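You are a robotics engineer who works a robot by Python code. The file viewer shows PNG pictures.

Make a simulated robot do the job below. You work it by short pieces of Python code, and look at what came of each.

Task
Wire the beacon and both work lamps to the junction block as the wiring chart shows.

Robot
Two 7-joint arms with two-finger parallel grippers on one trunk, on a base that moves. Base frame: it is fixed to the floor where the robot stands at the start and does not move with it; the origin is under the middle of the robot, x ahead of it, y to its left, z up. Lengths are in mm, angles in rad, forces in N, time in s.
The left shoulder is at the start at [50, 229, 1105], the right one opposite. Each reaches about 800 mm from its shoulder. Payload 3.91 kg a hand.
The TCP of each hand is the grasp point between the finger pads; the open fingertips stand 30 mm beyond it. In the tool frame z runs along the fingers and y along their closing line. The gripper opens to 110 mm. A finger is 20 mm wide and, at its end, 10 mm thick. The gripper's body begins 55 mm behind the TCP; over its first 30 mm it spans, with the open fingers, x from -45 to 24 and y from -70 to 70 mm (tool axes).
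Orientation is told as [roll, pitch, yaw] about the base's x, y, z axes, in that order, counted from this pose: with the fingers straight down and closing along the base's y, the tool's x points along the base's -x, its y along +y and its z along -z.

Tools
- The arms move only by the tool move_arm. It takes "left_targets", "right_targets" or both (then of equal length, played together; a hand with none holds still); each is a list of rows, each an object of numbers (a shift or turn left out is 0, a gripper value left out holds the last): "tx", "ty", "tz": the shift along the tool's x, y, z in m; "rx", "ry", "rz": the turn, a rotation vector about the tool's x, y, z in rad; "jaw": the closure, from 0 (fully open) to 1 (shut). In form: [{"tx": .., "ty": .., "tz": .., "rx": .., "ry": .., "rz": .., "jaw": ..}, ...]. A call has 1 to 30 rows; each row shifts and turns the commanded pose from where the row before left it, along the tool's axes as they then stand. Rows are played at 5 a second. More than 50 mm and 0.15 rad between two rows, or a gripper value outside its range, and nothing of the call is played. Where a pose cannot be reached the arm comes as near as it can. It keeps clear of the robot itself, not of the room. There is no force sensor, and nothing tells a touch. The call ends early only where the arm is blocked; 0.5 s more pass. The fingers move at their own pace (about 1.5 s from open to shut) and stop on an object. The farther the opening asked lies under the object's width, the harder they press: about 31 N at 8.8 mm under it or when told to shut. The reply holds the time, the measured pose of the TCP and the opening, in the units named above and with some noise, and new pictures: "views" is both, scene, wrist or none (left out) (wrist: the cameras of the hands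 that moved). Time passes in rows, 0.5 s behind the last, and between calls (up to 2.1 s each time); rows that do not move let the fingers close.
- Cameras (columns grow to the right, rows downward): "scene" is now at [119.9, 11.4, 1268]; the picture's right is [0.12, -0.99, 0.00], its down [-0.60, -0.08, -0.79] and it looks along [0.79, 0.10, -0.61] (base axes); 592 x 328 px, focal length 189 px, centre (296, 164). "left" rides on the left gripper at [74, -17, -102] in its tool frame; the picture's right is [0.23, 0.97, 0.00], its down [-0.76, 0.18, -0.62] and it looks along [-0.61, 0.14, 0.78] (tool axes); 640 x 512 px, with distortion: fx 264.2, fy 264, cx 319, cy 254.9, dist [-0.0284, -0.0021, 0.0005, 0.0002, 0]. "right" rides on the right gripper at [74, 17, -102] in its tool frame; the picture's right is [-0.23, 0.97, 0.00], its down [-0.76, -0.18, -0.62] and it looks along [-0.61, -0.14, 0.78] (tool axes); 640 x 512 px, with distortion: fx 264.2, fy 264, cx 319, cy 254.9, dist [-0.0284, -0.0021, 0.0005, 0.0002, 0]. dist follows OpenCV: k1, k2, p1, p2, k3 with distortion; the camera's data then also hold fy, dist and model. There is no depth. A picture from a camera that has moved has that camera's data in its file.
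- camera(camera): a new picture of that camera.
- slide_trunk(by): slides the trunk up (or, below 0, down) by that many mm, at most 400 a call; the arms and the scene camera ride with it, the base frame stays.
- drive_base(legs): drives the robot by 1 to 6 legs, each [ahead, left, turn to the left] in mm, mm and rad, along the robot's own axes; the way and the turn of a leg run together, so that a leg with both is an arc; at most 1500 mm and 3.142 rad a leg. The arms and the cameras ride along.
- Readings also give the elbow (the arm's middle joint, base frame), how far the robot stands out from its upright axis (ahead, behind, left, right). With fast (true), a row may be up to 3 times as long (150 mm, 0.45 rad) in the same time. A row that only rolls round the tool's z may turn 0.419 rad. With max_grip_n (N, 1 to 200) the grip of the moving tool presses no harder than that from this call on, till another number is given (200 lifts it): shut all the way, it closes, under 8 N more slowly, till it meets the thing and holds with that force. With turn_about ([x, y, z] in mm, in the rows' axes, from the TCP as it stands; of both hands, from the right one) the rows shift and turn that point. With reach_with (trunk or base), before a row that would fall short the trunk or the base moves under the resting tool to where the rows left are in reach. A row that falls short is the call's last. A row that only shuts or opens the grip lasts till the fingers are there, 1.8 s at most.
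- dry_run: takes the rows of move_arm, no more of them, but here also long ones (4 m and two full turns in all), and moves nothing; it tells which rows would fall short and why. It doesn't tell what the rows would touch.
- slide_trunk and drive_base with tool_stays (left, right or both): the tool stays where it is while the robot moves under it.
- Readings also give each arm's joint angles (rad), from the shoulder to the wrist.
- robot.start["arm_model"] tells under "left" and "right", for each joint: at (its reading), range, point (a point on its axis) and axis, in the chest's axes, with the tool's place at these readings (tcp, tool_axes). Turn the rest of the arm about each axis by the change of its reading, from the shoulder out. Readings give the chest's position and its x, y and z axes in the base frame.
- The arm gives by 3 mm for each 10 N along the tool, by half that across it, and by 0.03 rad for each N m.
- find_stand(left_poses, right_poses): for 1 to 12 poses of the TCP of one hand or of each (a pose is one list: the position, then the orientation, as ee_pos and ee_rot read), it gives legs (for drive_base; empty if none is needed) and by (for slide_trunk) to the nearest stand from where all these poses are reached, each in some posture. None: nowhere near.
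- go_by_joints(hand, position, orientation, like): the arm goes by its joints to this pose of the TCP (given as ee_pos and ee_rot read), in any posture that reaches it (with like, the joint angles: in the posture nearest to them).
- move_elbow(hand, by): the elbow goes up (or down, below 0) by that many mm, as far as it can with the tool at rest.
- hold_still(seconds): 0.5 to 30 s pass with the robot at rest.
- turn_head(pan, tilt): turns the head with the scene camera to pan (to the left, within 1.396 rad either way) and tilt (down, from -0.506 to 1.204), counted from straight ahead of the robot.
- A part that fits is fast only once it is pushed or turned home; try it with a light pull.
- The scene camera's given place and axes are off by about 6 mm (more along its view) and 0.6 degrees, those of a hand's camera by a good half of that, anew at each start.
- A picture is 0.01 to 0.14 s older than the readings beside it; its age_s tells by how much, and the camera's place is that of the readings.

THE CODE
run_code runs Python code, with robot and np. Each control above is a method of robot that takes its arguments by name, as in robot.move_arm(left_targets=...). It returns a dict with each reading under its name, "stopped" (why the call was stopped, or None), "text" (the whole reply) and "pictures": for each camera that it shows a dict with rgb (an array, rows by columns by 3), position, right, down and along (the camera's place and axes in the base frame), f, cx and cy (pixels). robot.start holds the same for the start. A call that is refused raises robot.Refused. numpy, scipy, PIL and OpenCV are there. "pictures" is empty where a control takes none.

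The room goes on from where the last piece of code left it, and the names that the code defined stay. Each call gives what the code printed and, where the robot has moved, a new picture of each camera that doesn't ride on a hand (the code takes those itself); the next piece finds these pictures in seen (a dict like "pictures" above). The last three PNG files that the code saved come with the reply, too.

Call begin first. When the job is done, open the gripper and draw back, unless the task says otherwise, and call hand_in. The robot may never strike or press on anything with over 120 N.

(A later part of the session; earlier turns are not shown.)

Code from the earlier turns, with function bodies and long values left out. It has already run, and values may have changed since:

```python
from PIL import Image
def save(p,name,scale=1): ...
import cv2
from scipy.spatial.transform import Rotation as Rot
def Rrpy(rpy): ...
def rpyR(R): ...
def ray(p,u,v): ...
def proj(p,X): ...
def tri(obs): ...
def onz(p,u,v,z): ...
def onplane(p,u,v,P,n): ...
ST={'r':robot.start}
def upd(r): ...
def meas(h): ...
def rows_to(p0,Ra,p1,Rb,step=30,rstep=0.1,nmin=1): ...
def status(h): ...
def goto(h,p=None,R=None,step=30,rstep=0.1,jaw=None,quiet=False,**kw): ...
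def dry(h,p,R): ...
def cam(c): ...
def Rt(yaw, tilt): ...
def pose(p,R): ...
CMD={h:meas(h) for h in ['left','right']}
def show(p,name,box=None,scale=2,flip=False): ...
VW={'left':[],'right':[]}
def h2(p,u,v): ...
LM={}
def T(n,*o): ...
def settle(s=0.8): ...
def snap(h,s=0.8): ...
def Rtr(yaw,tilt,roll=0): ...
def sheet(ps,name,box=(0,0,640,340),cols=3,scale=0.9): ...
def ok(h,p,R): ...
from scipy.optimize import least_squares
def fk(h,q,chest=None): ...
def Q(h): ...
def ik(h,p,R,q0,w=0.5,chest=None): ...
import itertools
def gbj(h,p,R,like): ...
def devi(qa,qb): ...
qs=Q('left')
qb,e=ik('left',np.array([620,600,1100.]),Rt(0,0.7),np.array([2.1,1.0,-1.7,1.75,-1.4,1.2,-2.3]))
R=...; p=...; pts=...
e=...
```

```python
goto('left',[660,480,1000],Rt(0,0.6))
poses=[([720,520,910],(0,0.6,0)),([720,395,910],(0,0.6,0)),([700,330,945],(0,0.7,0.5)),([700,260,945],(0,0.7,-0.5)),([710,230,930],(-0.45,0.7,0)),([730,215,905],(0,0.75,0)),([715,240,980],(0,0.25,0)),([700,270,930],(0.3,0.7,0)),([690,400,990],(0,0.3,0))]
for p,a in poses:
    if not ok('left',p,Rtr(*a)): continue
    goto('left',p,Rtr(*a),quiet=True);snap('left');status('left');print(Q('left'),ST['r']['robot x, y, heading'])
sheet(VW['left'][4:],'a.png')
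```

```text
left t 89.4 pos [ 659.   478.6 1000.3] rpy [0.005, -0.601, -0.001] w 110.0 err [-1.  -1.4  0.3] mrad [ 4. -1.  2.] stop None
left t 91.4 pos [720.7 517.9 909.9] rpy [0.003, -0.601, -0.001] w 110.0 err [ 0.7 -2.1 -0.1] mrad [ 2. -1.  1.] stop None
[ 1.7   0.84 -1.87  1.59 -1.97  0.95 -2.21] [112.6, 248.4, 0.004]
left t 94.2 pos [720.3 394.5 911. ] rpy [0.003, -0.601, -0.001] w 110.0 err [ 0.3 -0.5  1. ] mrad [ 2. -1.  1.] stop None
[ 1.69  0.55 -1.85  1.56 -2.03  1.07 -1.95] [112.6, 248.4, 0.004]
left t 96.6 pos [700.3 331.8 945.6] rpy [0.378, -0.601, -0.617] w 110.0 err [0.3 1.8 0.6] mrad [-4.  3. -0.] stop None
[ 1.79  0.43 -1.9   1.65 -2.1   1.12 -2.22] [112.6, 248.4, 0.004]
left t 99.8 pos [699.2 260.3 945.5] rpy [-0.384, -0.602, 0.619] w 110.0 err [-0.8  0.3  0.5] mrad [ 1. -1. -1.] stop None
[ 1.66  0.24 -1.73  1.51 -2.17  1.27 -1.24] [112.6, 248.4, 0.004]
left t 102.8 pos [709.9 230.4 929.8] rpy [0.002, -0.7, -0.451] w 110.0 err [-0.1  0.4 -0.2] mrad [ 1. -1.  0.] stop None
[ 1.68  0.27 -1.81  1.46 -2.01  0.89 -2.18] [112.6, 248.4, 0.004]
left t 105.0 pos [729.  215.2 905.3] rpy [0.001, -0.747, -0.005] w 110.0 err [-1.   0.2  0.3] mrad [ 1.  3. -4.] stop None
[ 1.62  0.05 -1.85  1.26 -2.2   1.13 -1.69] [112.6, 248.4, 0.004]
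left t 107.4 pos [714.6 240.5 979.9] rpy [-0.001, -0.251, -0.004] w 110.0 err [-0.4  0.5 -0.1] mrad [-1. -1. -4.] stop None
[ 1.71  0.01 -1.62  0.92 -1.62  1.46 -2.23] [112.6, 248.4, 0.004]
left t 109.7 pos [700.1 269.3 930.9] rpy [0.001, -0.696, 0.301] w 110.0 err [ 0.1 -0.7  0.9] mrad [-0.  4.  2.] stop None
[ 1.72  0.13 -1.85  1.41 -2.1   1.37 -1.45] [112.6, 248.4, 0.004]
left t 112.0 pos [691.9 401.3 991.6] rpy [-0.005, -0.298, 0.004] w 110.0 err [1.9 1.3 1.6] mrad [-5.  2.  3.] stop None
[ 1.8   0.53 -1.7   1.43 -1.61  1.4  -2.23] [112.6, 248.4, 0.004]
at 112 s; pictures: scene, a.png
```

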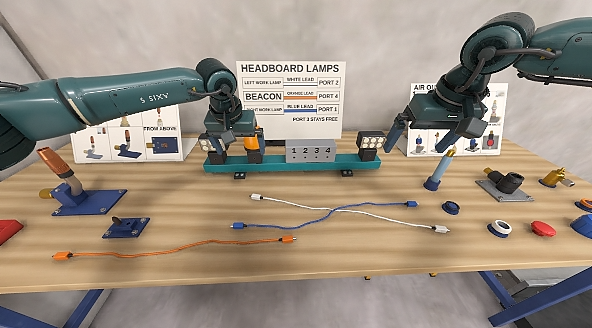

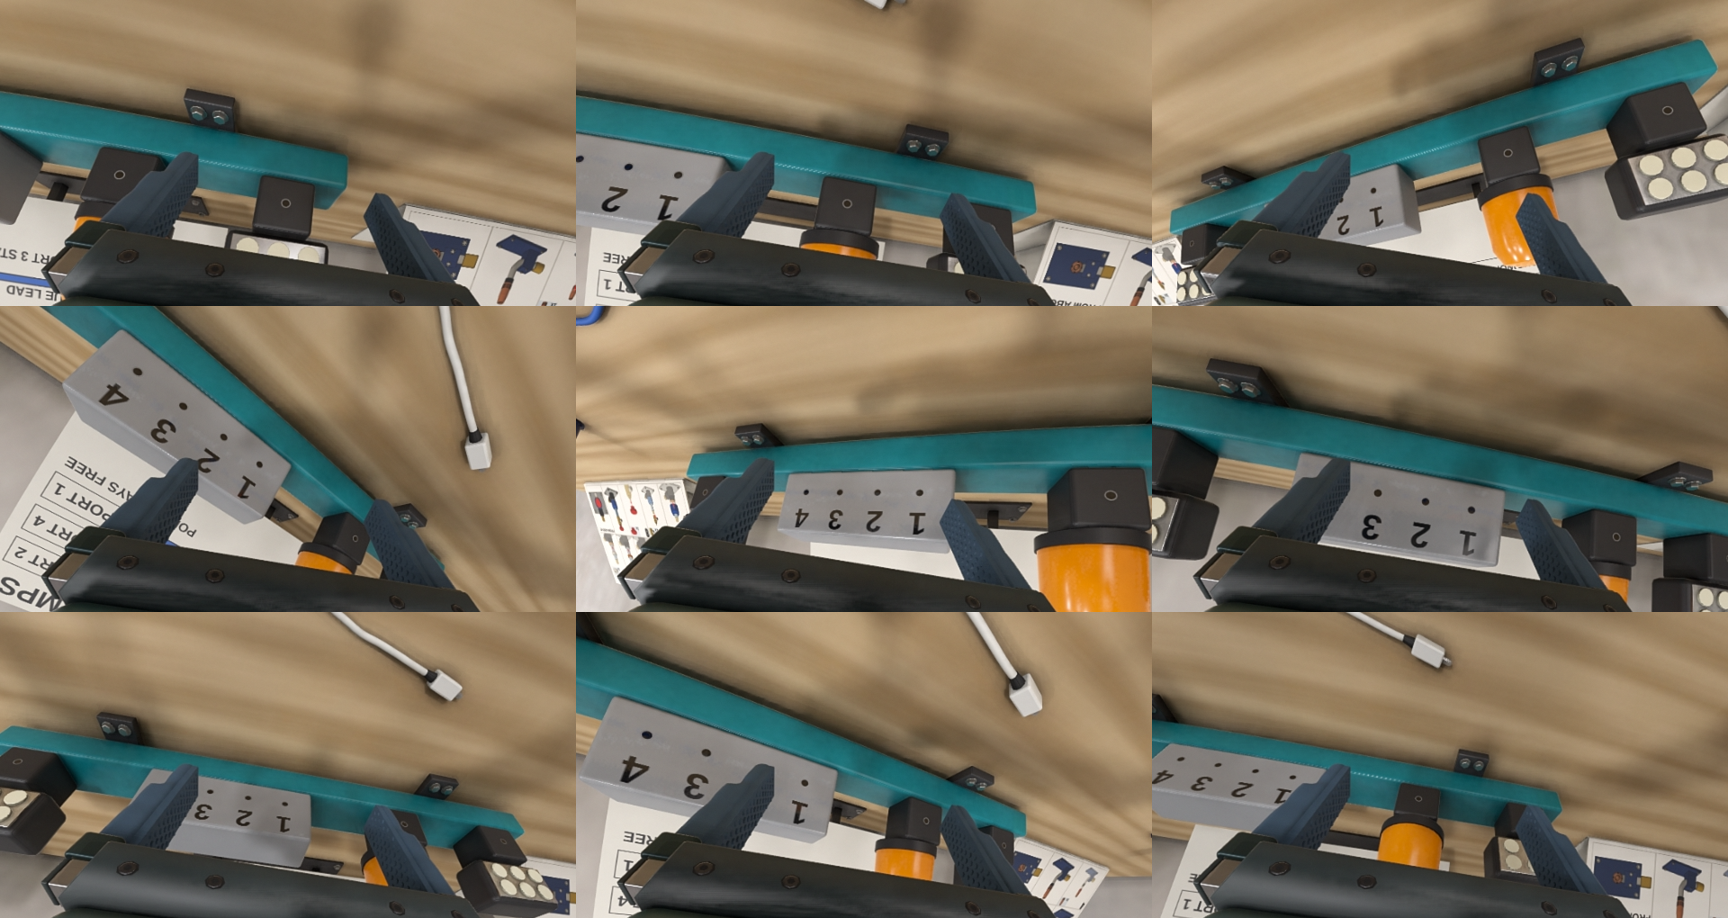

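```python
YAW=0.05
def axes():
    n=np.array([np.cos(YAW),np.sin(YAW),0]);e=np.array([-np.sin(YAW),np.cos(YAW),0]);return n,e,np.array([0,0,1.])
def rect(p,C,a,b,ha,hb,res=0.2):
    ua=np.arange(-ha,ha+1e-6,res);ub=np.arange(-hb,hb+1e-6,res)
    G=C+ua[None,:,None]*a+ub[:,None,None]*b
    uv=proj(p,G.reshape(-1,3)).reshape(len(ub),len(ua),2).astype(np.float32)
    return cv2.remap(p['rgb'],uv[...,0],uv[...,1],cv2.INTER_CUBIC),ua,ub
def detect(p,name,C,ha=12):
    n,e,z=axes()
    if (C-p['position'])@p['along']<30: return None
    d=(C-p['position']);dist=np.linalg.norm(d)
    if d@p['along']/dist<0.55: return None
    u,v=proj(p,C)[0]
    if not(12<u<628 and 12<v<330) or dist>340 or d@n/dist<0.55: return None
    im,ua,ub=rect(p,C,-e,-z,ha,ha)
    g=im.astype(np.float32).mean(2)
    x=np.arange(-6,6.01,0.2);rr=np.hypot(*np.meshgrid(x,x))
    t=(rr>3.0).astype(np.float32) if name[0]=='p' else np.exp(-((rr-3.7)/0.7)**2).astype(np.float32)
    t=cv2.GaussianBlur(t,(0,0),2.5)
    m=cv2.matchTemplate(g,t,cv2.TM_CCOEFF_NORMED)
    j,i=np.unravel_index(m.argmax(),m.shape);sc=m[j,i]
    if not(0<i<m.shape[1]-1 and 0<j<m.shape[0]-1): return None
    di=.5*(m[j,i-1]-m[j,i+1])/(m[j,i-1]-2*sc+m[j,i+1]);dj=.5*(m[j-1,i]-m[j+1,i])/(m[j-1,i]-2*sc+m[j+1,i])
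    a=-ha+(i+di+30)*.2;b=-ha+(j+dj+30)*.2
    X=C-a*e-b*z
    im=im.copy();cv2.drawMarker(im,(int(round(i+di+30)),int(round(j+dj+30))),(255,0,0),cv2.MARKER_CROSS,8,1)
    return proj(p,X)[0],sc,im,X
LM['ll']=np.array([774,522,879.])
OBS=[];tiles=[]
for h in VW:
    for k,p in enumerate(VW[h]):
        for nme,C in LM.items():
            d=detect(p,nme,C)
            if d is None: continue
            good=d[1]>(0.9 if nme[0]=='p' else 0.68)
            im=d[2];cv2.putText(im,f'{h[0]}{k} {nme} {d[1]:.2f}',(2,12),0,0.4,(0,255,0) if good else (255,0,0));tiles.append(im)
            if good: OBS.append((h,k,nme,d[0]))
sheet(tiles,'a.png',box=(0,0,121,121),cols=13,scale=1);print(len(OBS))
```

```text
81
at 112 s; pictures: a.png
```

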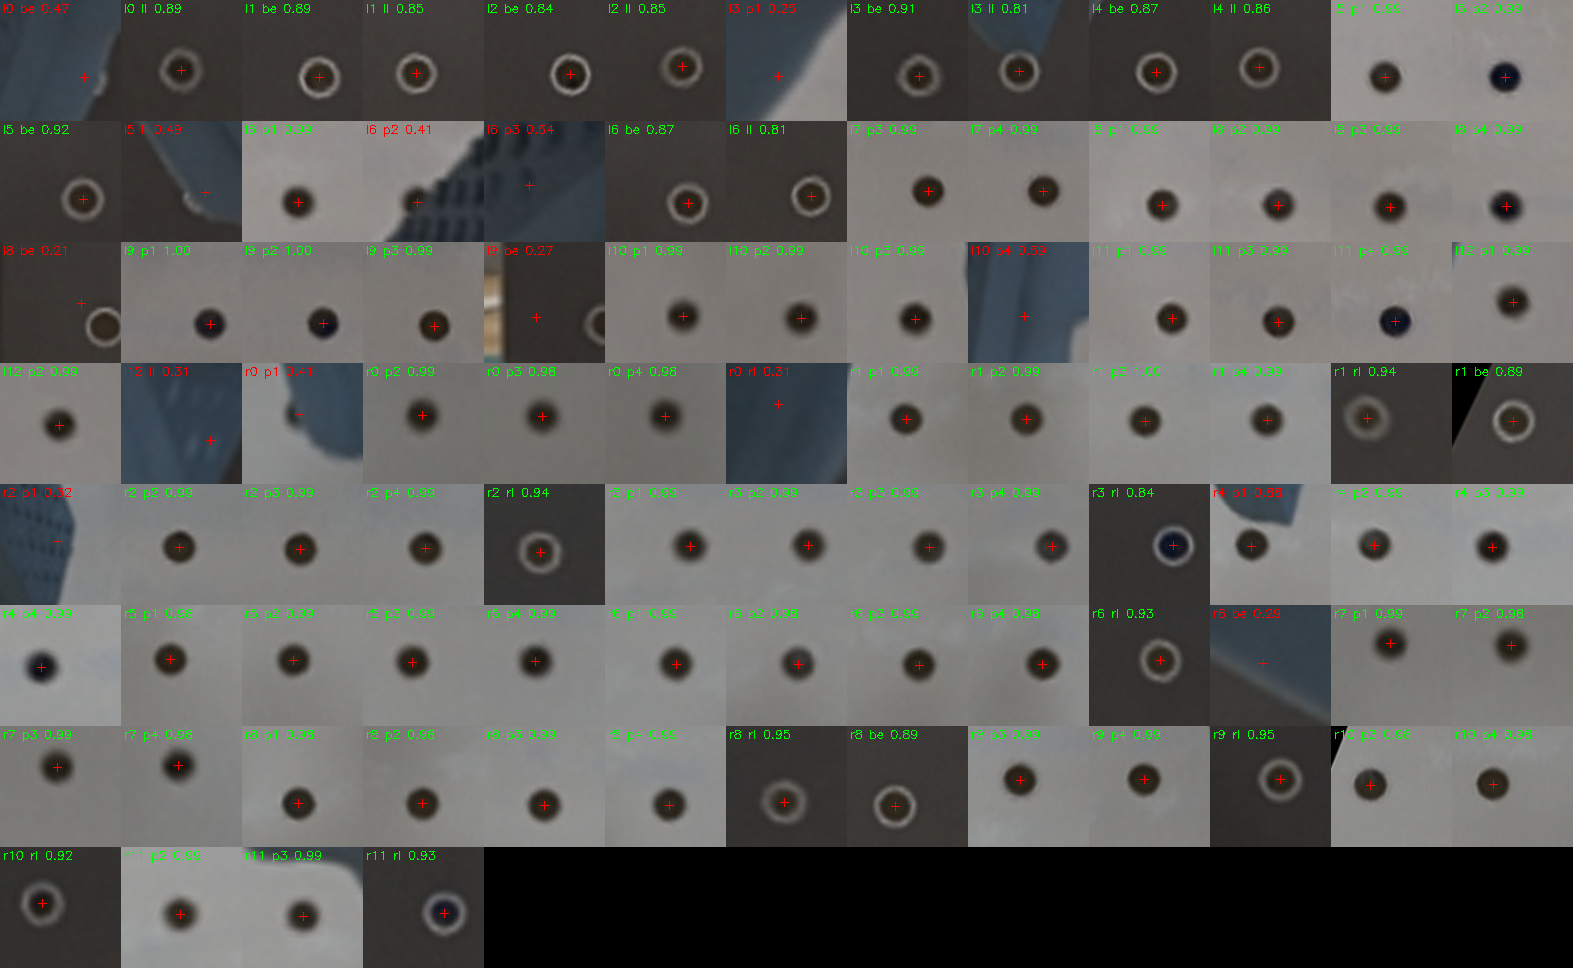

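```python
CAL={'left':np.zeros(6),'right':np.zeros(6)}
def fix(p,c=None):
    if c is None: c=CAL[p['h']]
    M=np.stack([p['right'],p['down'],p['along']],1)
    U,_,Vt=np.linalg.svd(M);M=U@Vt
    q=dict(p);q['position']=p['position']+M@c[:3]
    M2=M@Rot.from_rotvec(c[3:]/1000).as_matrix()
    q['right'],q['down'],q['along']=M2.T
    return q
names=list(LM)
def ba(OBS,verbose=True):
    def f(x):
        cs={'left':x[:6],'right':x[6:12]};X=dict(zip(names,x[12:].reshape(-1,3)))
        F={(h,k):fix(VW[h][k],cs[h]) for h,k in set((o[0],o[1]) for o in OBS)}
        r=[proj(F[h,k],X[n])[0]-uv for h,k,n,uv in OBS]
        return np.r_[np.concatenate(r)/0.5,x[:3]/4,x[3:6]/7,x[6:9]/4,x[9:12]/7]
    x0=np.r_[CAL['left'],CAL['right'],np.concatenate([LM[n] for n in names])]
    s=least_squares(f,x0,diff_step=None)
    sd=np.sqrt(np.diag(np.linalg.inv(s.jac.T@s.jac)))
    r=s.fun[:-12].reshape(-1,2)*.5
    print('rms',np.sqrt((r**2).mean()))
    print(s.x[:6],sd[:6]);print(s.x[6:12],sd[6:12])
    for i,n in enumerate(names): print(n,s.x[12+3*i:15+3*i],sd[12+3*i:15+3*i])
    if verbose:
        for h,k in sorted(set((o[0],o[1]) for o in OBS)):
            print(h,k,[(o[2],rr.round(1).tolist()) for o,rr in zip(OBS,r) if o[:2]==(h,k)])
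    return s.x
x=ba(OBS)
```

```text
rms 0.6916429194712322
[  0.64   1.51   0.24 -13.06   3.37   3.09] [0.54 0.73 0.35 2.66 2.13 1.1 ]
[  0.21  -3.66  10.16 -10.02  -0.44   3.13] [0.44 0.53 0.27 1.79 1.64 0.87]
p1 [799.45 252.2  875.26] [0.31 0.25 0.37]
p2 [801.3  212.29 875.2 ] [0.28 0.24 0.35]
p3 [803.04 172.16 875.3 ] [0.28 0.22 0.34]
p4 [805.09 132.2  875.28] [0.3  0.23 0.35]
rl [812.26 -22.56 875.57] [0.57 0.33 0.45]
be [792.78 391.68 875.16] [0.3  0.26 0.37]
ll [787.65 527.19 875.11] [0.89 0.36 0.56]
left 0 [('ll', [0.2, 0.4])]
left 1 [('be', [1.4, 0.5]), ('ll', [0.3, 1.0])]
left 2 [('be', [0.4, 0.5]), ('ll', [-0.3, -0.3])]
left 3 [('be', [0.1, -1.6]), ('ll', [0.5, -0.9])]
left 4 [('be', [-0.9, -1.2]), ('ll', [-0.9, -0.8])]
left 5 [('p1', [-0.5, 0.2]), ('p2', [-0.3, 0.2]), ('be', [-1.6, -0.7])]
left 6 [('p1', [0.5, -0.5]), ('be', [-0.3, -0.3]), ('ll', [0.3, 0.4])]
left 7 [('p3', [0.8, 0.8]), ('p4', [0.6, 1.0])]
left 8 [('p1', [0.6, 0.4]), ('p2', [0.5, 0.1]), ('p3', [0.1, -0.1]), ('p4', [-0.0, -0.2])]
left 9 [('p1', [0.7, -0.4]), ('p2', [0.8, -0.4]), ('p3', [0.5, -0.3])]
left 10 [('p1', [-0.9, 1.1]), ('p2', [-0.6, 1.1]), ('p3', [-0.7, 1.1])]
left 11 [('p1', [-0.4, -0.5]), ('p3', [-0.6, 0.2]), ('p4', [-0.5, 0.6])]
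left 12 [('p1', [-0.0, -0.7]), ('p2', [-0.1, -0.8])]
right 0 [('p2', [0.4, 0.4]), ('p3', [0.3, 0.4]), ('p4', [0.4, 0.4])]
right 1 [('p1', [-0.0, 0.0]), ('p2', [-0.6, -0.0]), ('p3', [-1.0, 0.1]), ('p4', [-1.2, 0.2]), ('rl', [-1.6, 0.4]), ('be', [1.5, -0.4])]
right 2 [('p2', [-0.5, -0.1]), ('p3', [-0.6, -0.2]), ('p4', [-0.2, -0.3]), ('rl', [0.8, -0.5])]
right 3 [('p1', [0.8, -0.5]), ('p2', [0.7, -0.5]), ('p3', [0.5, -0.3]), ('p4', [0.4, -0.1]), ('rl', [0.3, 0.8])]
right 4 [('p2', [0.2, 0.3]), ('p3', [-0.2, 0.2]), ('p4', [-0.1, 0.1])]
right 5 [('p1', [0.0, -0.7]), ('p2', [0.1, -0.9]), ('p3', [-0.1, -0.8]), ('p4', [0.0, -0.9])]
right 6 [('p1', [0.2, -1.0]), ('p2', [0.4, -0.9]), ('p3', [0.4, -1.1]), ('p4', [0.3, -1.1]), ('rl', [0.0, -1.1])]
right 7 [('p1', [-0.4, 0.5]), ('p2', [-0.3, 0.2]), ('p3', [-0.3, 0.2]), ('p4', [-0.2, 0.1])]
right 8 [('p1', [-0.1, 1.7]), ('p2', [-0.1, 1.4]), ('p3', [-0.2, 1.4]), ('p4', [0.0, 1.4]), ('rl', [0.4, 1.1]), ('be', [-0.7, 2.0])]
right 9 [('p3', [-0.0, -1.5]), ('p4', [-0.1, -1.4]), ('rl', [1.2, -1.5])]
right 10 [('p3', [0.6, 0.8]), ('p4', [0.0, 0.7]), ('rl', [0.1, 0.1])]
right 11 [('p2', [-0.2, -0.1]), ('p3', [-0.4, -0.1]), ('rl', [-1.3, 0.5])]
at 112 s; pictures: none, as the robot has not moved
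```

```python
CAL['left']=x[:6].copy();CAL['right']=x[6:12].copy()
for i,n in enumerate(names): LM[n]=x[12+3*i:15+3*i].copy()
Pm=np.array([LM[n] for n in names]);c=np.polyfit(Pm[:,1],Pm[:,0],1);YAW=float(np.arctan(-c[0]));print(YAW,Pm[:,0]-np.polyval(c,Pm[:,1]))
goto('left',[600,410,940],Rt(0,0.2))
goto('left',[580,410,880],Rt(0,0.2));C1=fix(snap('left'));show(C1,'a.png',(160,0,560,320),3)
goto('left',[555,405,930],Rt(0.8,0.2))
ok('left',[552,430,880],Rt(1.57,0.0))
goto('left',[552,430,880],Rt(1.57,0.0));C2=fix(snap('left'));show(C2,'b.png',(160,0,560,320),3)
print(Q('left'))
```

```text
0.04514411901429322 [-0.13 -0.08 -0.15  0.09  0.27 -0.49  0.5 ]
left t 113.4 pos [600.8 410.9 939.5] rpy [0.005, -0.2, 0.002] w 110.0 err [ 0.8  0.9 -0.5] mrad [5. 0. 3.] stop None
left t 114.4 pos [579.5 410.7 881.2] rpy [0.005, -0.2, 0.002] w 110.0 err [-0.5  0.7  1.2] mrad [5. 0. 3.] stop None
left t 117.1 pos [555.3 405.7 931.1] rpy [-0.001, -0.205, 0.797] w 110.0 err [0.3 0.7 1.1] mrad [ 3. -4. -3.] stop None
left t 119.1 pos [553.2 429.5 880.6] rpy [0.004, -0.001, 1.574] w 110.0 err [ 1.2 -0.5  0.6] mrad [1. 4. 4.] stop None
[ 1.66  0.77 -1.77  1.86 -1.55  1.42 -0.49]
at 120 s; pictures: scene, a.png, b.png
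```

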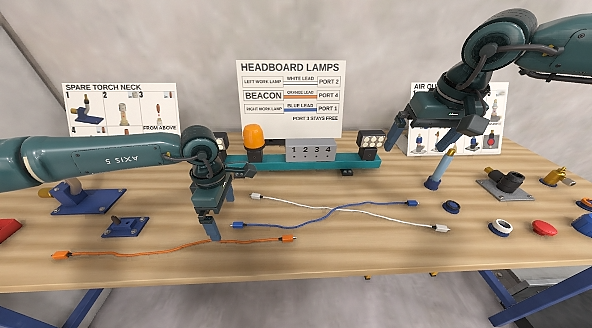

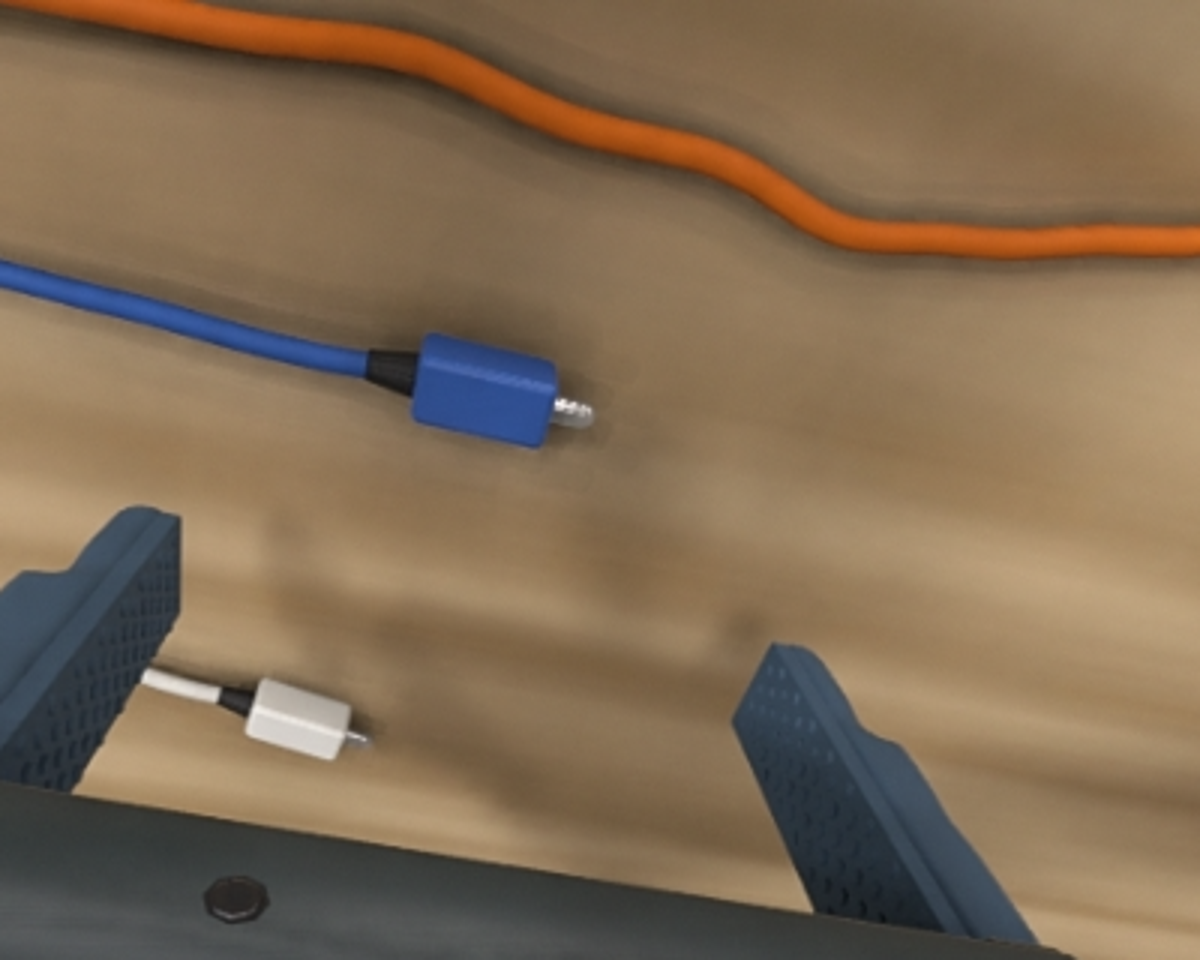

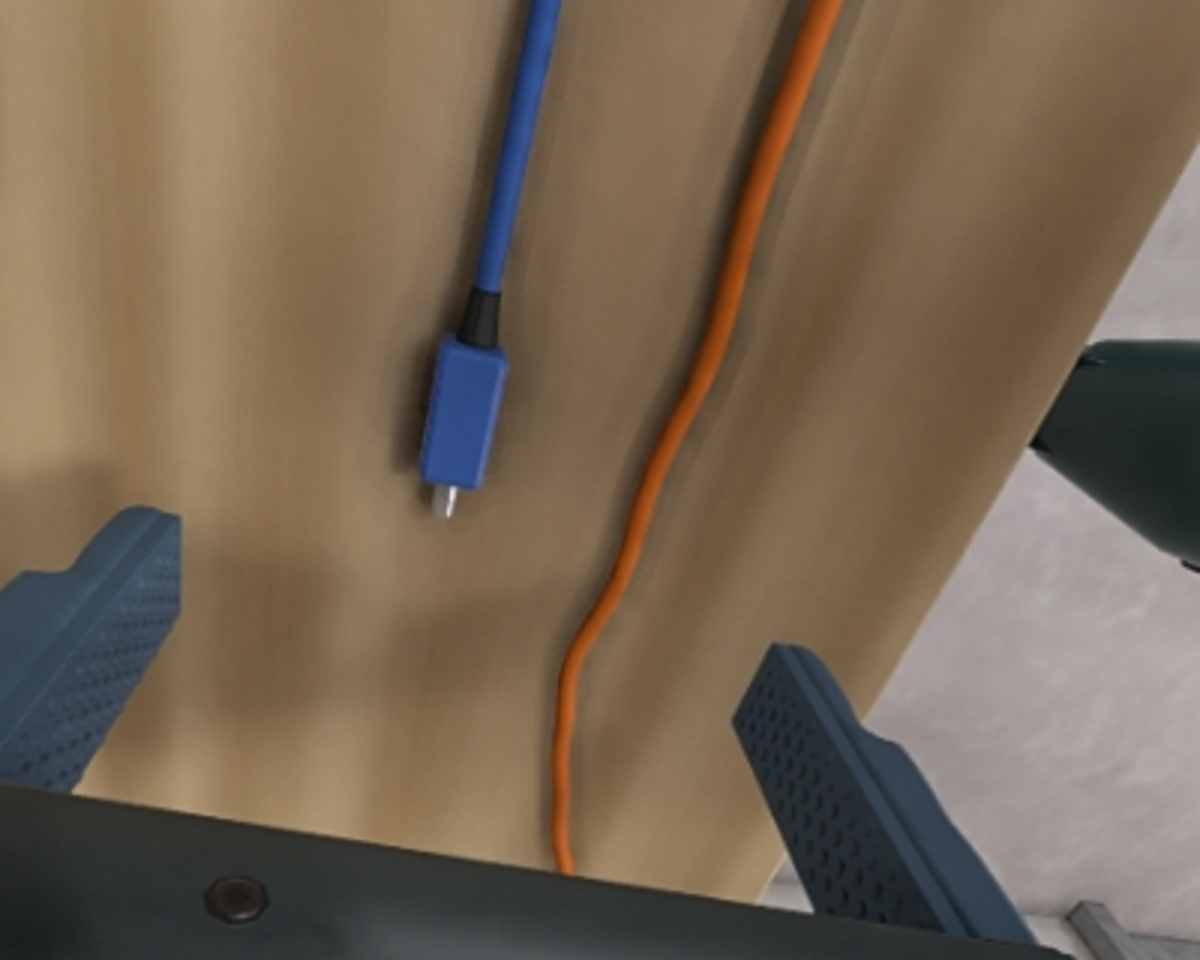

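```python
def c3(p,u,v,box=(160,0),s=3): return (p,(u+.5)/s-.5+box[0],(v+.5)/s-.5+box[1])
print('tip',tri([c3(C1,594,416),c3(C2,443,518)]))
print('relief end',tri([c3(C1,368,364),c3(C2,486,293)]))
print('top corners',tri([c3(C1,540,446),c3(C2,423,480)]),tri([c3(C1,414,420),c3(C2,442,350)]))
from scipy.spatial import ConvexHull
from scipy.ndimage import map_coordinates
DIM=np.array([30,16,16,1.5])
def sph(n=60):
    i=np.arange(n)+.5;ph=np.arccos(1-2*i/n);th=np.pi*(1+5**.5)*i
    return np.stack([np.cos(th)*np.sin(ph),np.sin(th)*np.sin(ph),np.cos(ph)],1)
SG=np.array(list(itertools.product([-1,1],repeat=3)),float)
def corners(c,R,dim): return c+(SG*(dim[:3]/2-dim[3]))@R.T
def support(p,c,R,dim,N):
    # silhouette support value (px) along image normals N
    K=corners(c,R,dim);uv=proj(p,K)
    J=np.stack([(proj(p,K+np.eye(3)[i]*.1)-uv)/.1 for i in range(3)],2) #8,2,3
    s=uv@N.T+dim[3]*np.linalg.norm(np.einsum('kab,na->knb',J,N),axis=2)
    return s.max(0)
def score(rgb,col):
    a=rgb.astype(float);R_,G_,B_=a[...,0],a[...,1],a[...,2]
    if col=='blue': return B_-0.5*(R_+G_)
    if col=='orange': return R_-1.5*G_+0.2*(R_-B_)
    if col=='white': return B_
def edges(p,c,R,dim,col,rad=4,skip=None):
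    K=corners(c,R,dim);uv=proj(p,K);H=ConvexHull(uv);S=score(p['rgb'],col);out=[]
    for (i,j),eq in zip(H.simplices,H.equations):
        n=eq[:2];Ln=np.linalg.norm(uv[i]-uv[j])
        if Ln<5: continue
        sv=support(p,c,R,dim,n[None])[0]
        for t in np.linspace(0.1,0.9,max(3,int(Ln/1.5))):
            q=uv[i]*(1-t)+uv[j]*t;q=q+n*(sv-q@n)
            ss=np.arange(-rad,rad+.01,.25);pts=q+ss[:,None]*n
            v=map_coordinates(S,[pts[:,1],pts[:,0]],order=3 if 0 else 1)
            g=-(v[4:]-v[:-4]);k=g.argmax()
            if g[k]<10 or k==0 or k==len(g)-1: continue
            lo,hi=max(0,k-4),min(len(g),k+5);w=np.clip(g[lo:hi]-.4*g[k],0,None)
            s0=(w*ss[2:-2][lo:hi]).sum()/w.sum()
            e=q+s0*n
            if skip is not None and skip(e): continue
            out.append((e,n))
    return np.array([o[0] for o in out]),np.array([o[1] for o in out])
def Ry(yaw): return Rot.from_euler('z',yaw).as_matrix()
def fitbox(ps,x0,mk,col,prior=None,rads=(5,3,2.5)):
    x=np.array(x0,float)
    for rad in rads:
        E=[edges(p,*mk(x,i),col,rad) for i,p in enumerate(ps)]
        def f(x):
            r=[support(p,*mk(x,i),N)-(e*N).sum(1) for i,(p,(e,N)) in enumerate(zip(ps,E)) if len(e)]
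            if prior is not None: r.append(prior(x))
            return np.concatenate(r)
        s=least_squares(f,x,loss='soft_l1',f_scale=0.3,x_scale='jac');x=s.x
    return x,np.median(np.abs(s.fun)),E
PIN=10
def drawbox(p,c,R,dim,E=None,half=45,sc=8,extra=[]):
    u0,v0=np.round(proj(p,c)[0]).astype(int)-half
    im=np.array(Image.fromarray(p['rgb']).crop((u0,v0,u0+2*half,v0+2*half)).resize((2*half*sc,)*2,Image.BICUBIC))
    def px(uv): return tuple(np.round((np.array(uv)-[u0,v0]+.5)*sc-.5).astype(int).tolist())
    K=proj(p,c+(SG*dim[:3]/2)@R.T)
    for i in range(8):
        for j in range(i):
            if np.abs(SG[i]-SG[j]).sum()==2: cv2.line(im,px(K[i]),px(K[j]),(0,255,0),1)
    A=proj(p,c+np.outer([-dim[0]/2-10,dim[0]/2,dim[0]/2+PIN],R[:,0]))
    cv2.line(im,px(A[1]),px(A[2]),(255,0,255),1)
    for a in A: cv2.circle(im,px(a),3,(255,0,255),-1)
    if E is not None:
        for e in E[0]: cv2.circle(im,px(e),2,(255,255,0),-1)
    for X in extra: cv2.drawMarker(im,px(proj(p,X)[0]),(255,0,0),cv2.MARKER_CROSS,14,1)
    return im
def hcat(ims,name): Image.fromarray(np.concatenate(ims,1)).save(name)
tip=tri([c3(C1,594,416),c3(C2,443,518)])[0];rel=tri([c3(C1,368,364),c3(C2,486,293)])[0]
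d=tip-rel;print(np.linalg.norm(d),np.arctan2(d[1],d[0]))
mk=lambda x,i:(x[:3],Ry(x[3]),np.r_[x[4:7],1.5])
xb,e,E=fitbox([C1,C2],np.r_[(tip+rel)/2,np.arctan2(d[1],d[0]),30,16,16],mk,'blue');print(xb.round(3).tolist(),e)
hcat([drawbox(p,*mk(xb,0),E[i]) for i,p in enumerate([C1,C2])],'a.png')
```

```text
tip (array([559.77, 426.85, 811.77]), [0.5, 0.5])
relief end (array([560.71, 381.41, 811.57]), [0.4, 0.4])
top corners (array([565.8 , 417.36, 817.31]), [0.4, 0.4]) (array([566.92, 391.98, 816.87]), [0.4, 0.4])
45.44980274051611 1.5914992624783617
[560.293, 404.562, 812.249, 1.587, 26.329, 13.266, -6.382] 0.16802632226004022
at 120 s; pictures: a.png
```

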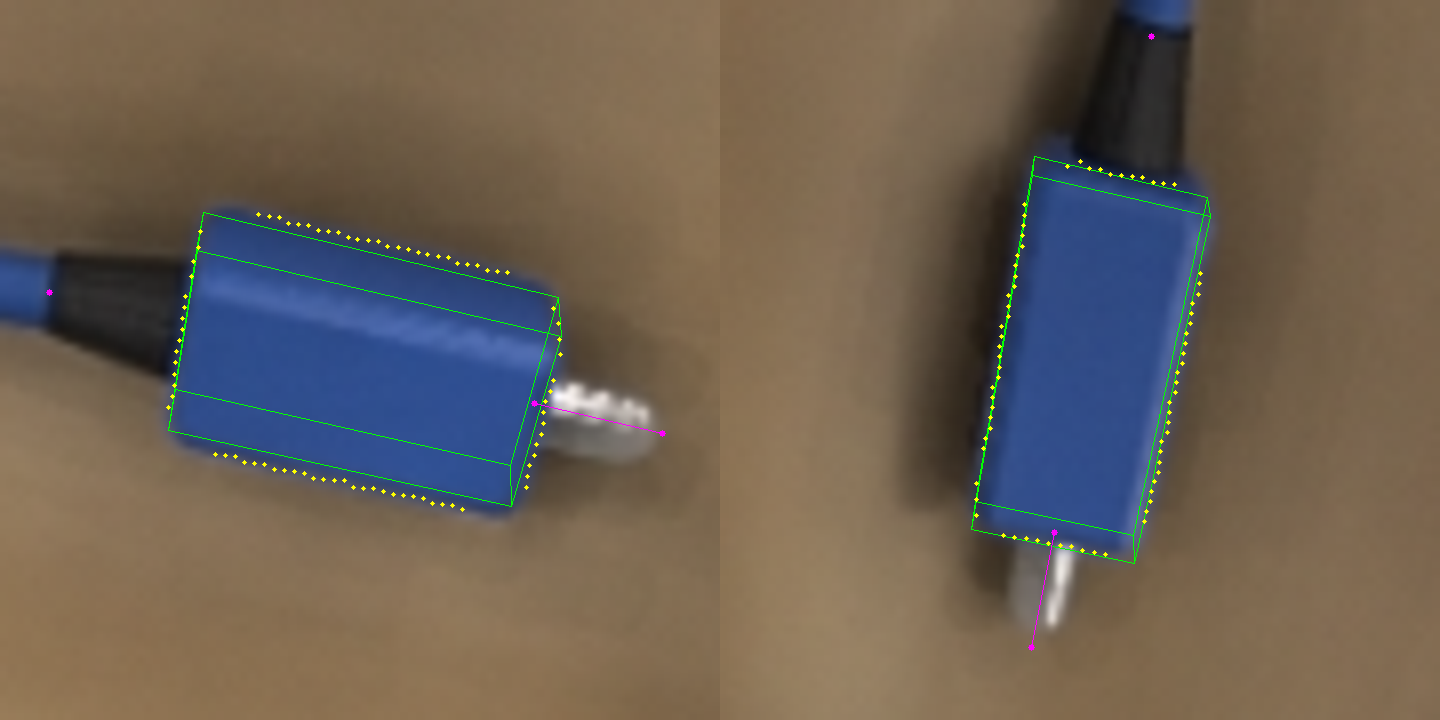

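```python
DIM=np.array([26,13,13,1.5]);PIN=9;ZT=805.7
def gridview(p,C,box,sc=4,dxs=(0,),hs=(0,25,50,75,100,125),w=45):
    n,e,z=axes()
    im=np.array(Image.fromarray(p['rgb']).crop(box).resize(((box[2]-box[0])*sc,(box[3]-box[1])*sc),Image.BICUBIC))
    def px(uv): return tuple(np.round((np.array(uv)-box[:2]+.5)*sc-.5).astype(int).tolist())
    for dx,colr in zip(dxs,[(255,0,0),(0,255,0)]):
        for hh in hs:
            a,b=proj(p,[C+hh*z-w*e-dx*n,C+hh*z+w*e-dx*n]);cv2.line(im,px(a),px(b),colr,1)
        for yy in (-w,0,w):
            a,b=proj(p,[C+hs[0]*z+yy*e-dx*n,C+hs[-1]*z+yy*e-dx*n]);cv2.line(im,px(a),px(b),colr,1)
    return im
V=[fix(p) for p in VW['right']];W=[fix(p) for p in VW['left']]
Image.fromarray(gridview(V[6],LM['rl'],(0,80,200,280),5)).save('a.png')
Image.fromarray(gridview(V[11],LM['rl'],(190,150,390,350),5)).save('b.png')
Image.fromarray(gridview(V[8],LM['be'],(440,30,640,260),5)).save('c.png')
```

```text
at 120 s; pictures: a.png, b.png, c.png
```

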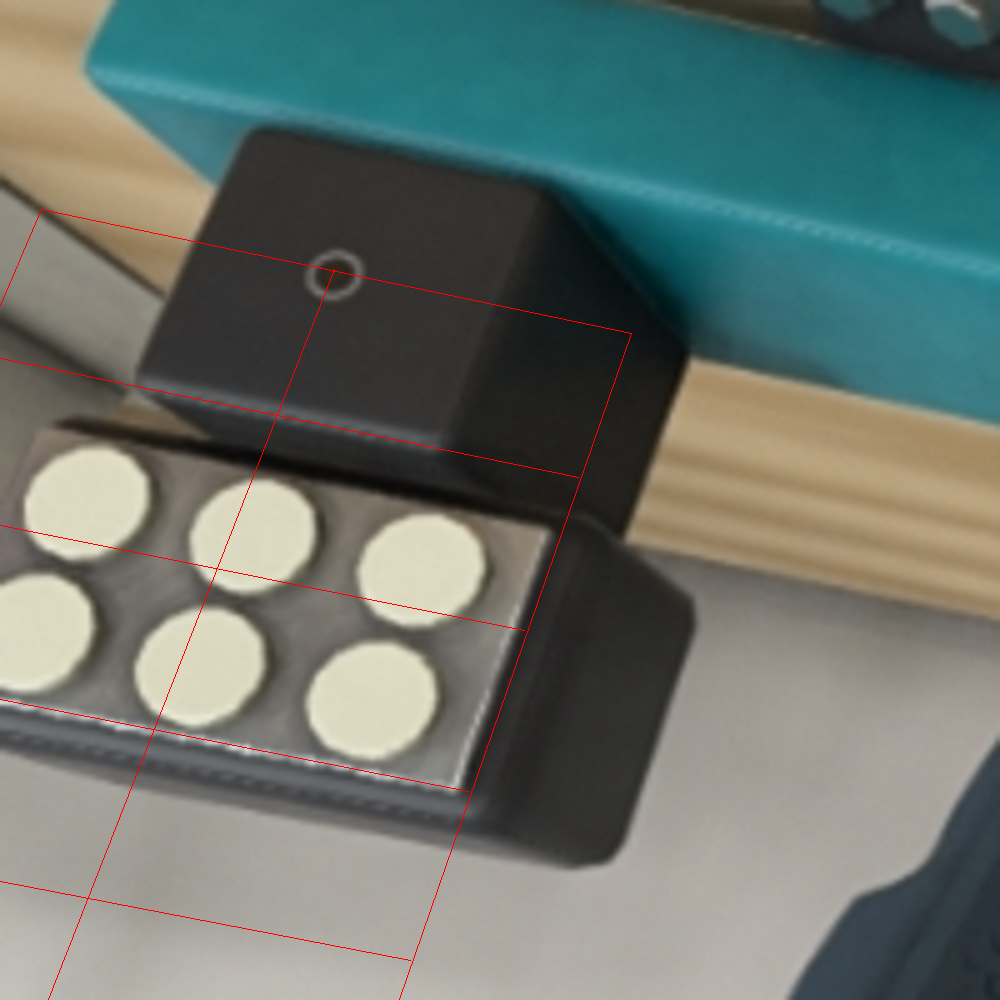

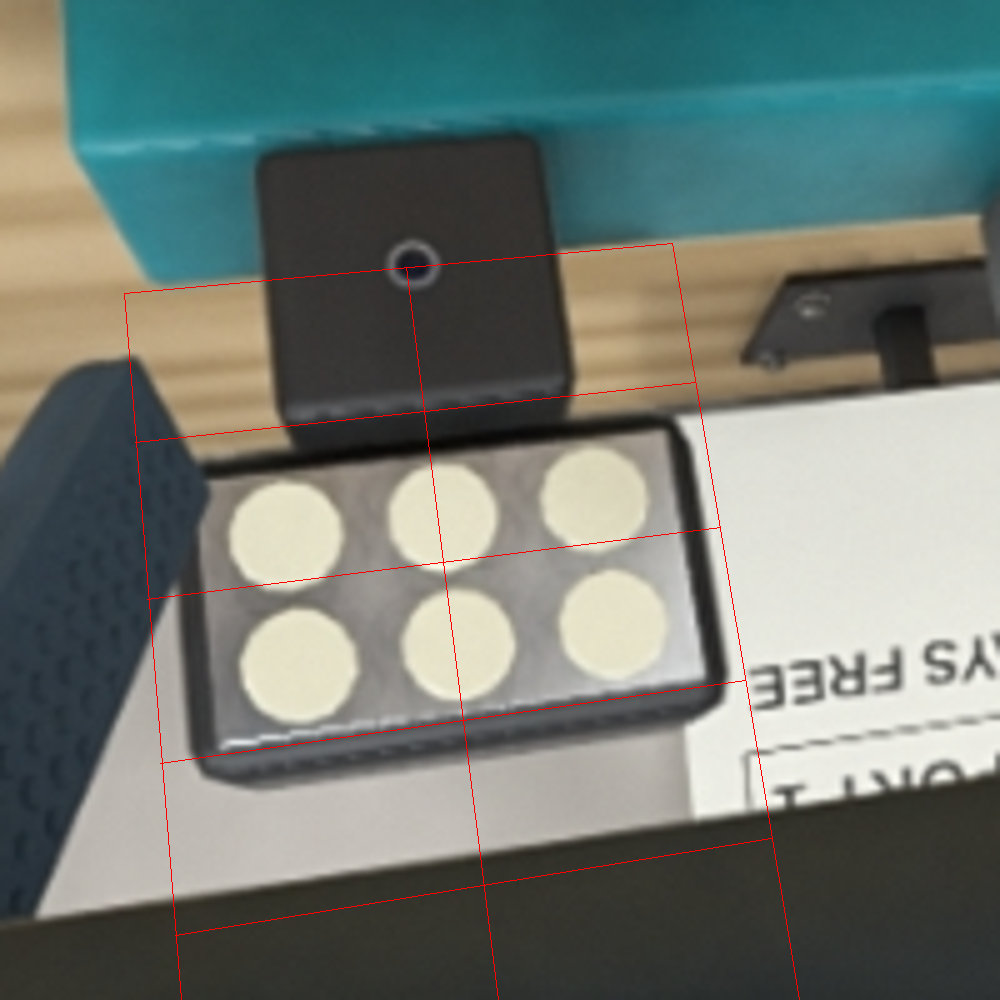

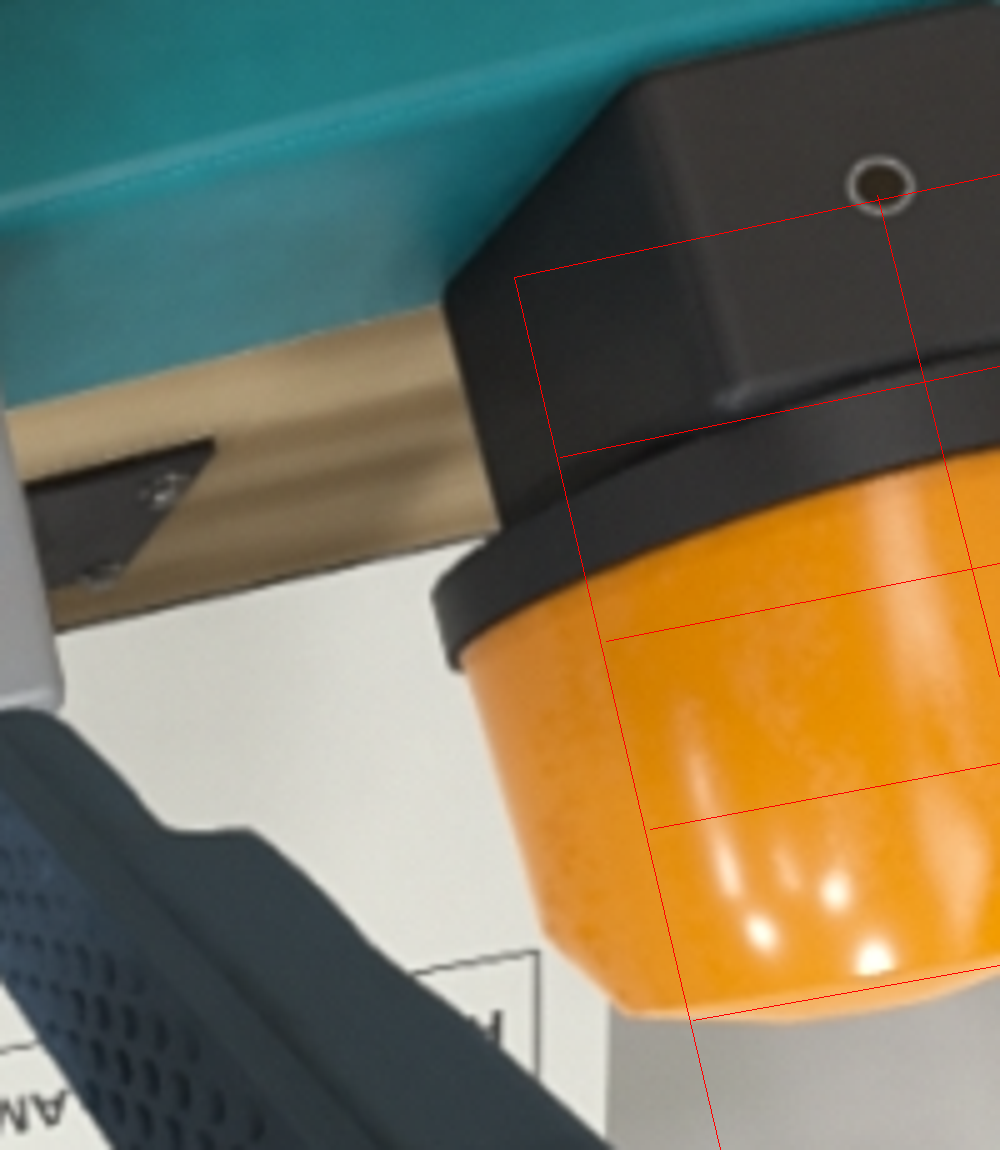

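```python
def jawv(w): return float(np.clip(1-w/110,0,1))
def servo(h,p,R,n=3,tol=0.35,step=10,s=0.6,verbose=True,**kw):
    p=np.array(p,float)
    for i in range(n):
        pm,Rm=meas(h);e=p-pm;er=Rot.from_matrix(R@Rm.T)
        if i>0 and np.linalg.norm(e)<tol and er.magnitude()<0.006: break
        r=goto(h,CMD[h][0]+e,er.as_matrix()@CMD[h][1],step=step,quiet=True,**kw)
        if r['stopped']: break
        settle(s)
    pm,Rm=meas(h)
    if verbose: print('servo',h,i,pm,'err',pm-p,(Rot.from_matrix(Rm@R.T).as_rotvec()*1000).round(0),'w',ST['r'][h+'_gripper_width'])
def grasp_pose(c,yaw,th,margin=3.5,clear=1.2):
    fwd=10*np.cos(th)+30*np.sin(th)+margin-13
    down=10*np.sin(th)+30*np.cos(th)+clear
    d=np.array([np.cos(yaw),np.sin(yaw),0])
    p=np.array(c,float)-fwd*d;p[2]=ZT+down
    return p,Rt(yaw,th)
def fit_table(ps,c0,yaw0,col,freez=False):
    mk=lambda x,i:(np.r_[x[:2],x[3]],Ry(x[2]),DIM)
    x,e,E=fitbox(ps,np.r_[c0[:2],yaw0,ZT+6.5],mk,col,prior=lambda x:np.array([(x[3]-ZT-6.5)*(0.3 if freez else 30)]),rads=(7,4,2.5))
    c,R,_=mk(x,0);print('plug',c,round(x[2],3),'res',round(e,2),[len(a[0]) for a in E])
    return c,x[2],[drawbox(p,c,R,DIM,E[i],sc=6) for i,p in enumerate(ps)]
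c,yw=xb[:3].copy(),xb[3]
TH=0.4
pg,Rg=grasp_pose(c,yw,TH);print(pg)
ok('left',pg,Rg)
goto('left',pg+[0,0,25],Rg,jaw=jawv(42));settle(1.0);servo('left',pg+[0,0,25],Rg)
C3=fix(snap('left'))
c,yw,ims=fit_table([C1,C2,C3],c,yw,'blue',True);hcat(ims,'a.png')
c_,yw_,ims=fit_table([C3],c,yw,'blue')
show(C3,'b.png')
```

```text
[560.48 393.17 838.43]
left t 121.4 pos [560.4 392.8 863.1] rpy [0.002, -0.4, 1.591] w 42.1 err [-0.08 -0.37 -0.33] mrad [-0.  2.  5.] stop None
servo left 2 [560.6 394.1 862.8] err [ 0.12  0.93 -0.63] [-1.  3.  2.] w 42.1
plug [560.18 404.46 812.41] 1.594 res 0.25 [84, 75, 50]
plug [559.71 407.07 812.2 ] 1.613 res 0.48 [53]
at 126 s; pictures: scene, a.png, b.png
```

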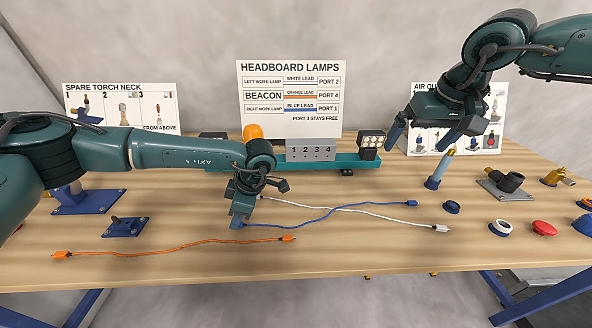

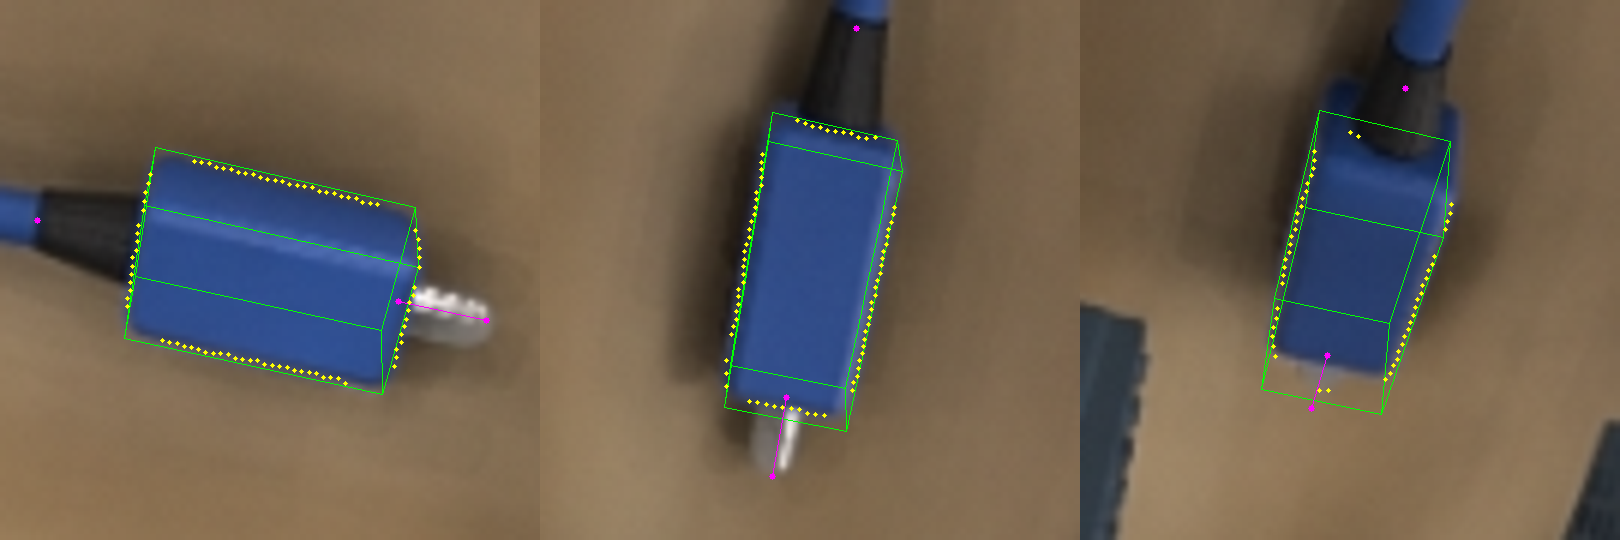

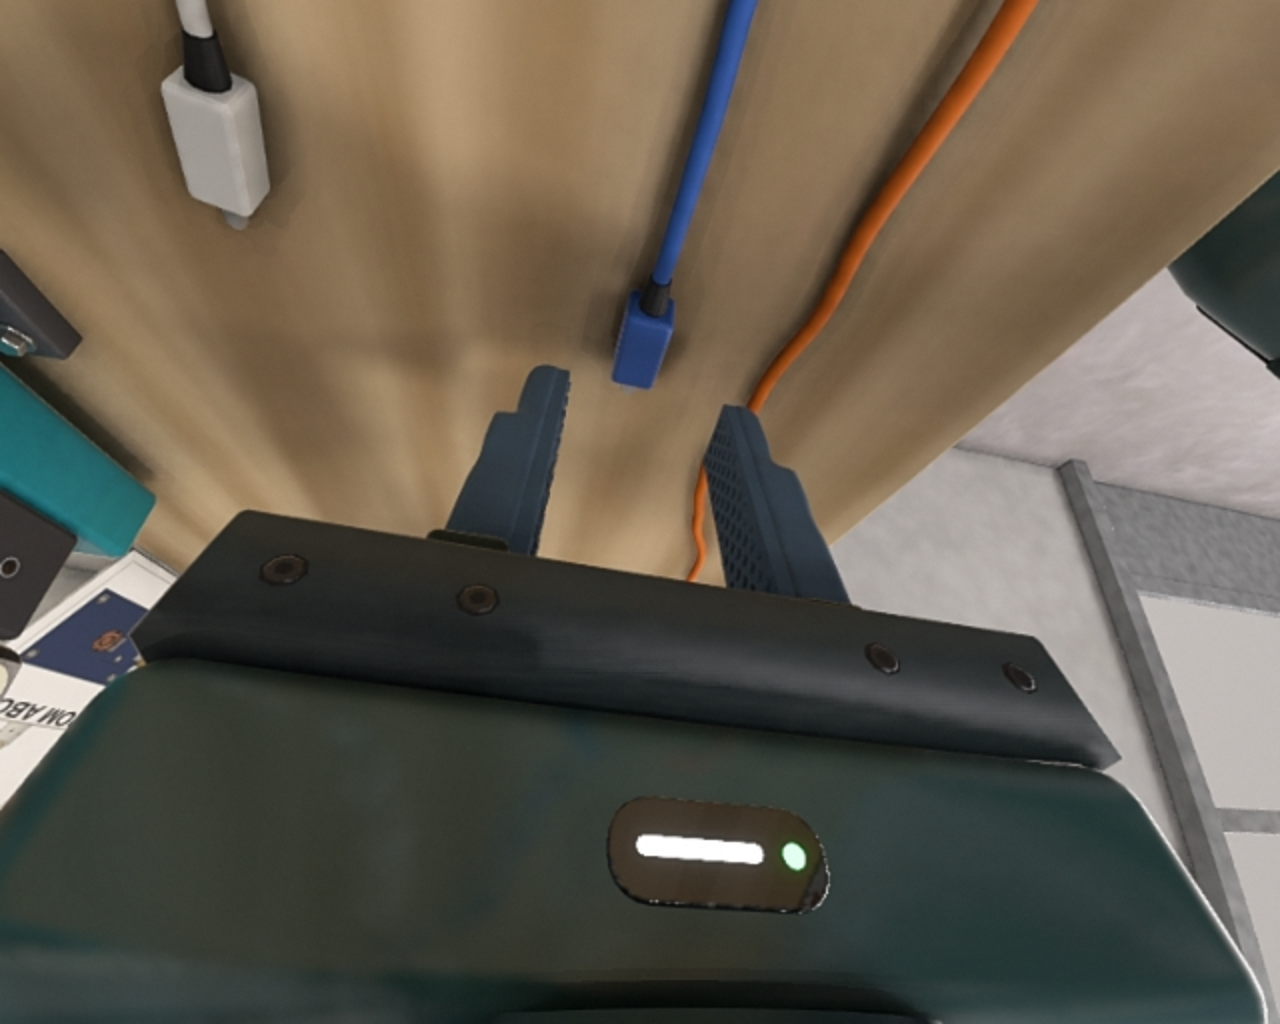

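```python
def fingerview(p,w,box,sc=5):
    t,R=p['tcp']
    im=np.array(Image.fromarray(p['rgb']).crop(box).resize(((box[2]-box[0])*sc,(box[3]-box[1])*sc),Image.BICUBIC))
    def px(X): return tuple(np.round((proj(p,t+R@np.array(X,float))[0]-box[:2]+.5)*sc-.5).astype(int).tolist())
    for s in (-1,1):
        y=s*w/2;y2=s*(w/2+10)
        for a,b in [((10,y,30),(-10,y,30)),((10,y,30),(10,y,-30)),((-10,y,30),(-10,y,-30)),((10,y,30),(10,y2,30)),((10,y2,30),(10,y2,10))]:
            cv2.line(im,px(a),px(b),(255,0,0),1)
    return im
Image.fromarray(fingerview(C3,42.1,(210,150,440,310),6)).save('a.png')
Image.fromarray(fingerview(C2,110,(130,150,500,320),4)).save('b.png')
Image.fromarray(fingerview(V[1],109.8,(140,150,520,320),4)).save('c.png')
for p in [C1,C2,C3,V[1],V[2],V[3]]:
    t,R=p['tcp'];print(R.T@(p['position']-t),(R.T@p['along']).round(4).tolist(),(R.T@p['right']).round(4).tolist())
```

```text
[  72.2   -17.38 -102.66] [-0.6171, 0.1466, 0.7731] [0.2274, 0.9738, -0.0032]
[  71.84  -15.42 -102.96] [-0.6152, 0.1466, 0.7746] [0.2278, 0.9737, -0.0034]
[  72.3   -14.92 -103.27] [-0.6146, 0.1467, 0.7751] [0.2274, 0.9738, -0.004]
[ 68.03  16.32 -90.08] [-0.6149, -0.1432, 0.7755] [-0.2302, 0.9731, -0.0028]
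[ 68.44  18.15 -92.76] [-0.6146, -0.1458, 0.7753] [-0.2311, 0.9729, -0.0003]
[ 68.66  15.78 -91.66] [-0.6137, -0.1449, 0.7761] [-0.2312, 0.9729, -0.0011]
at 126 s; pictures: a.png, b.png, c.png
```

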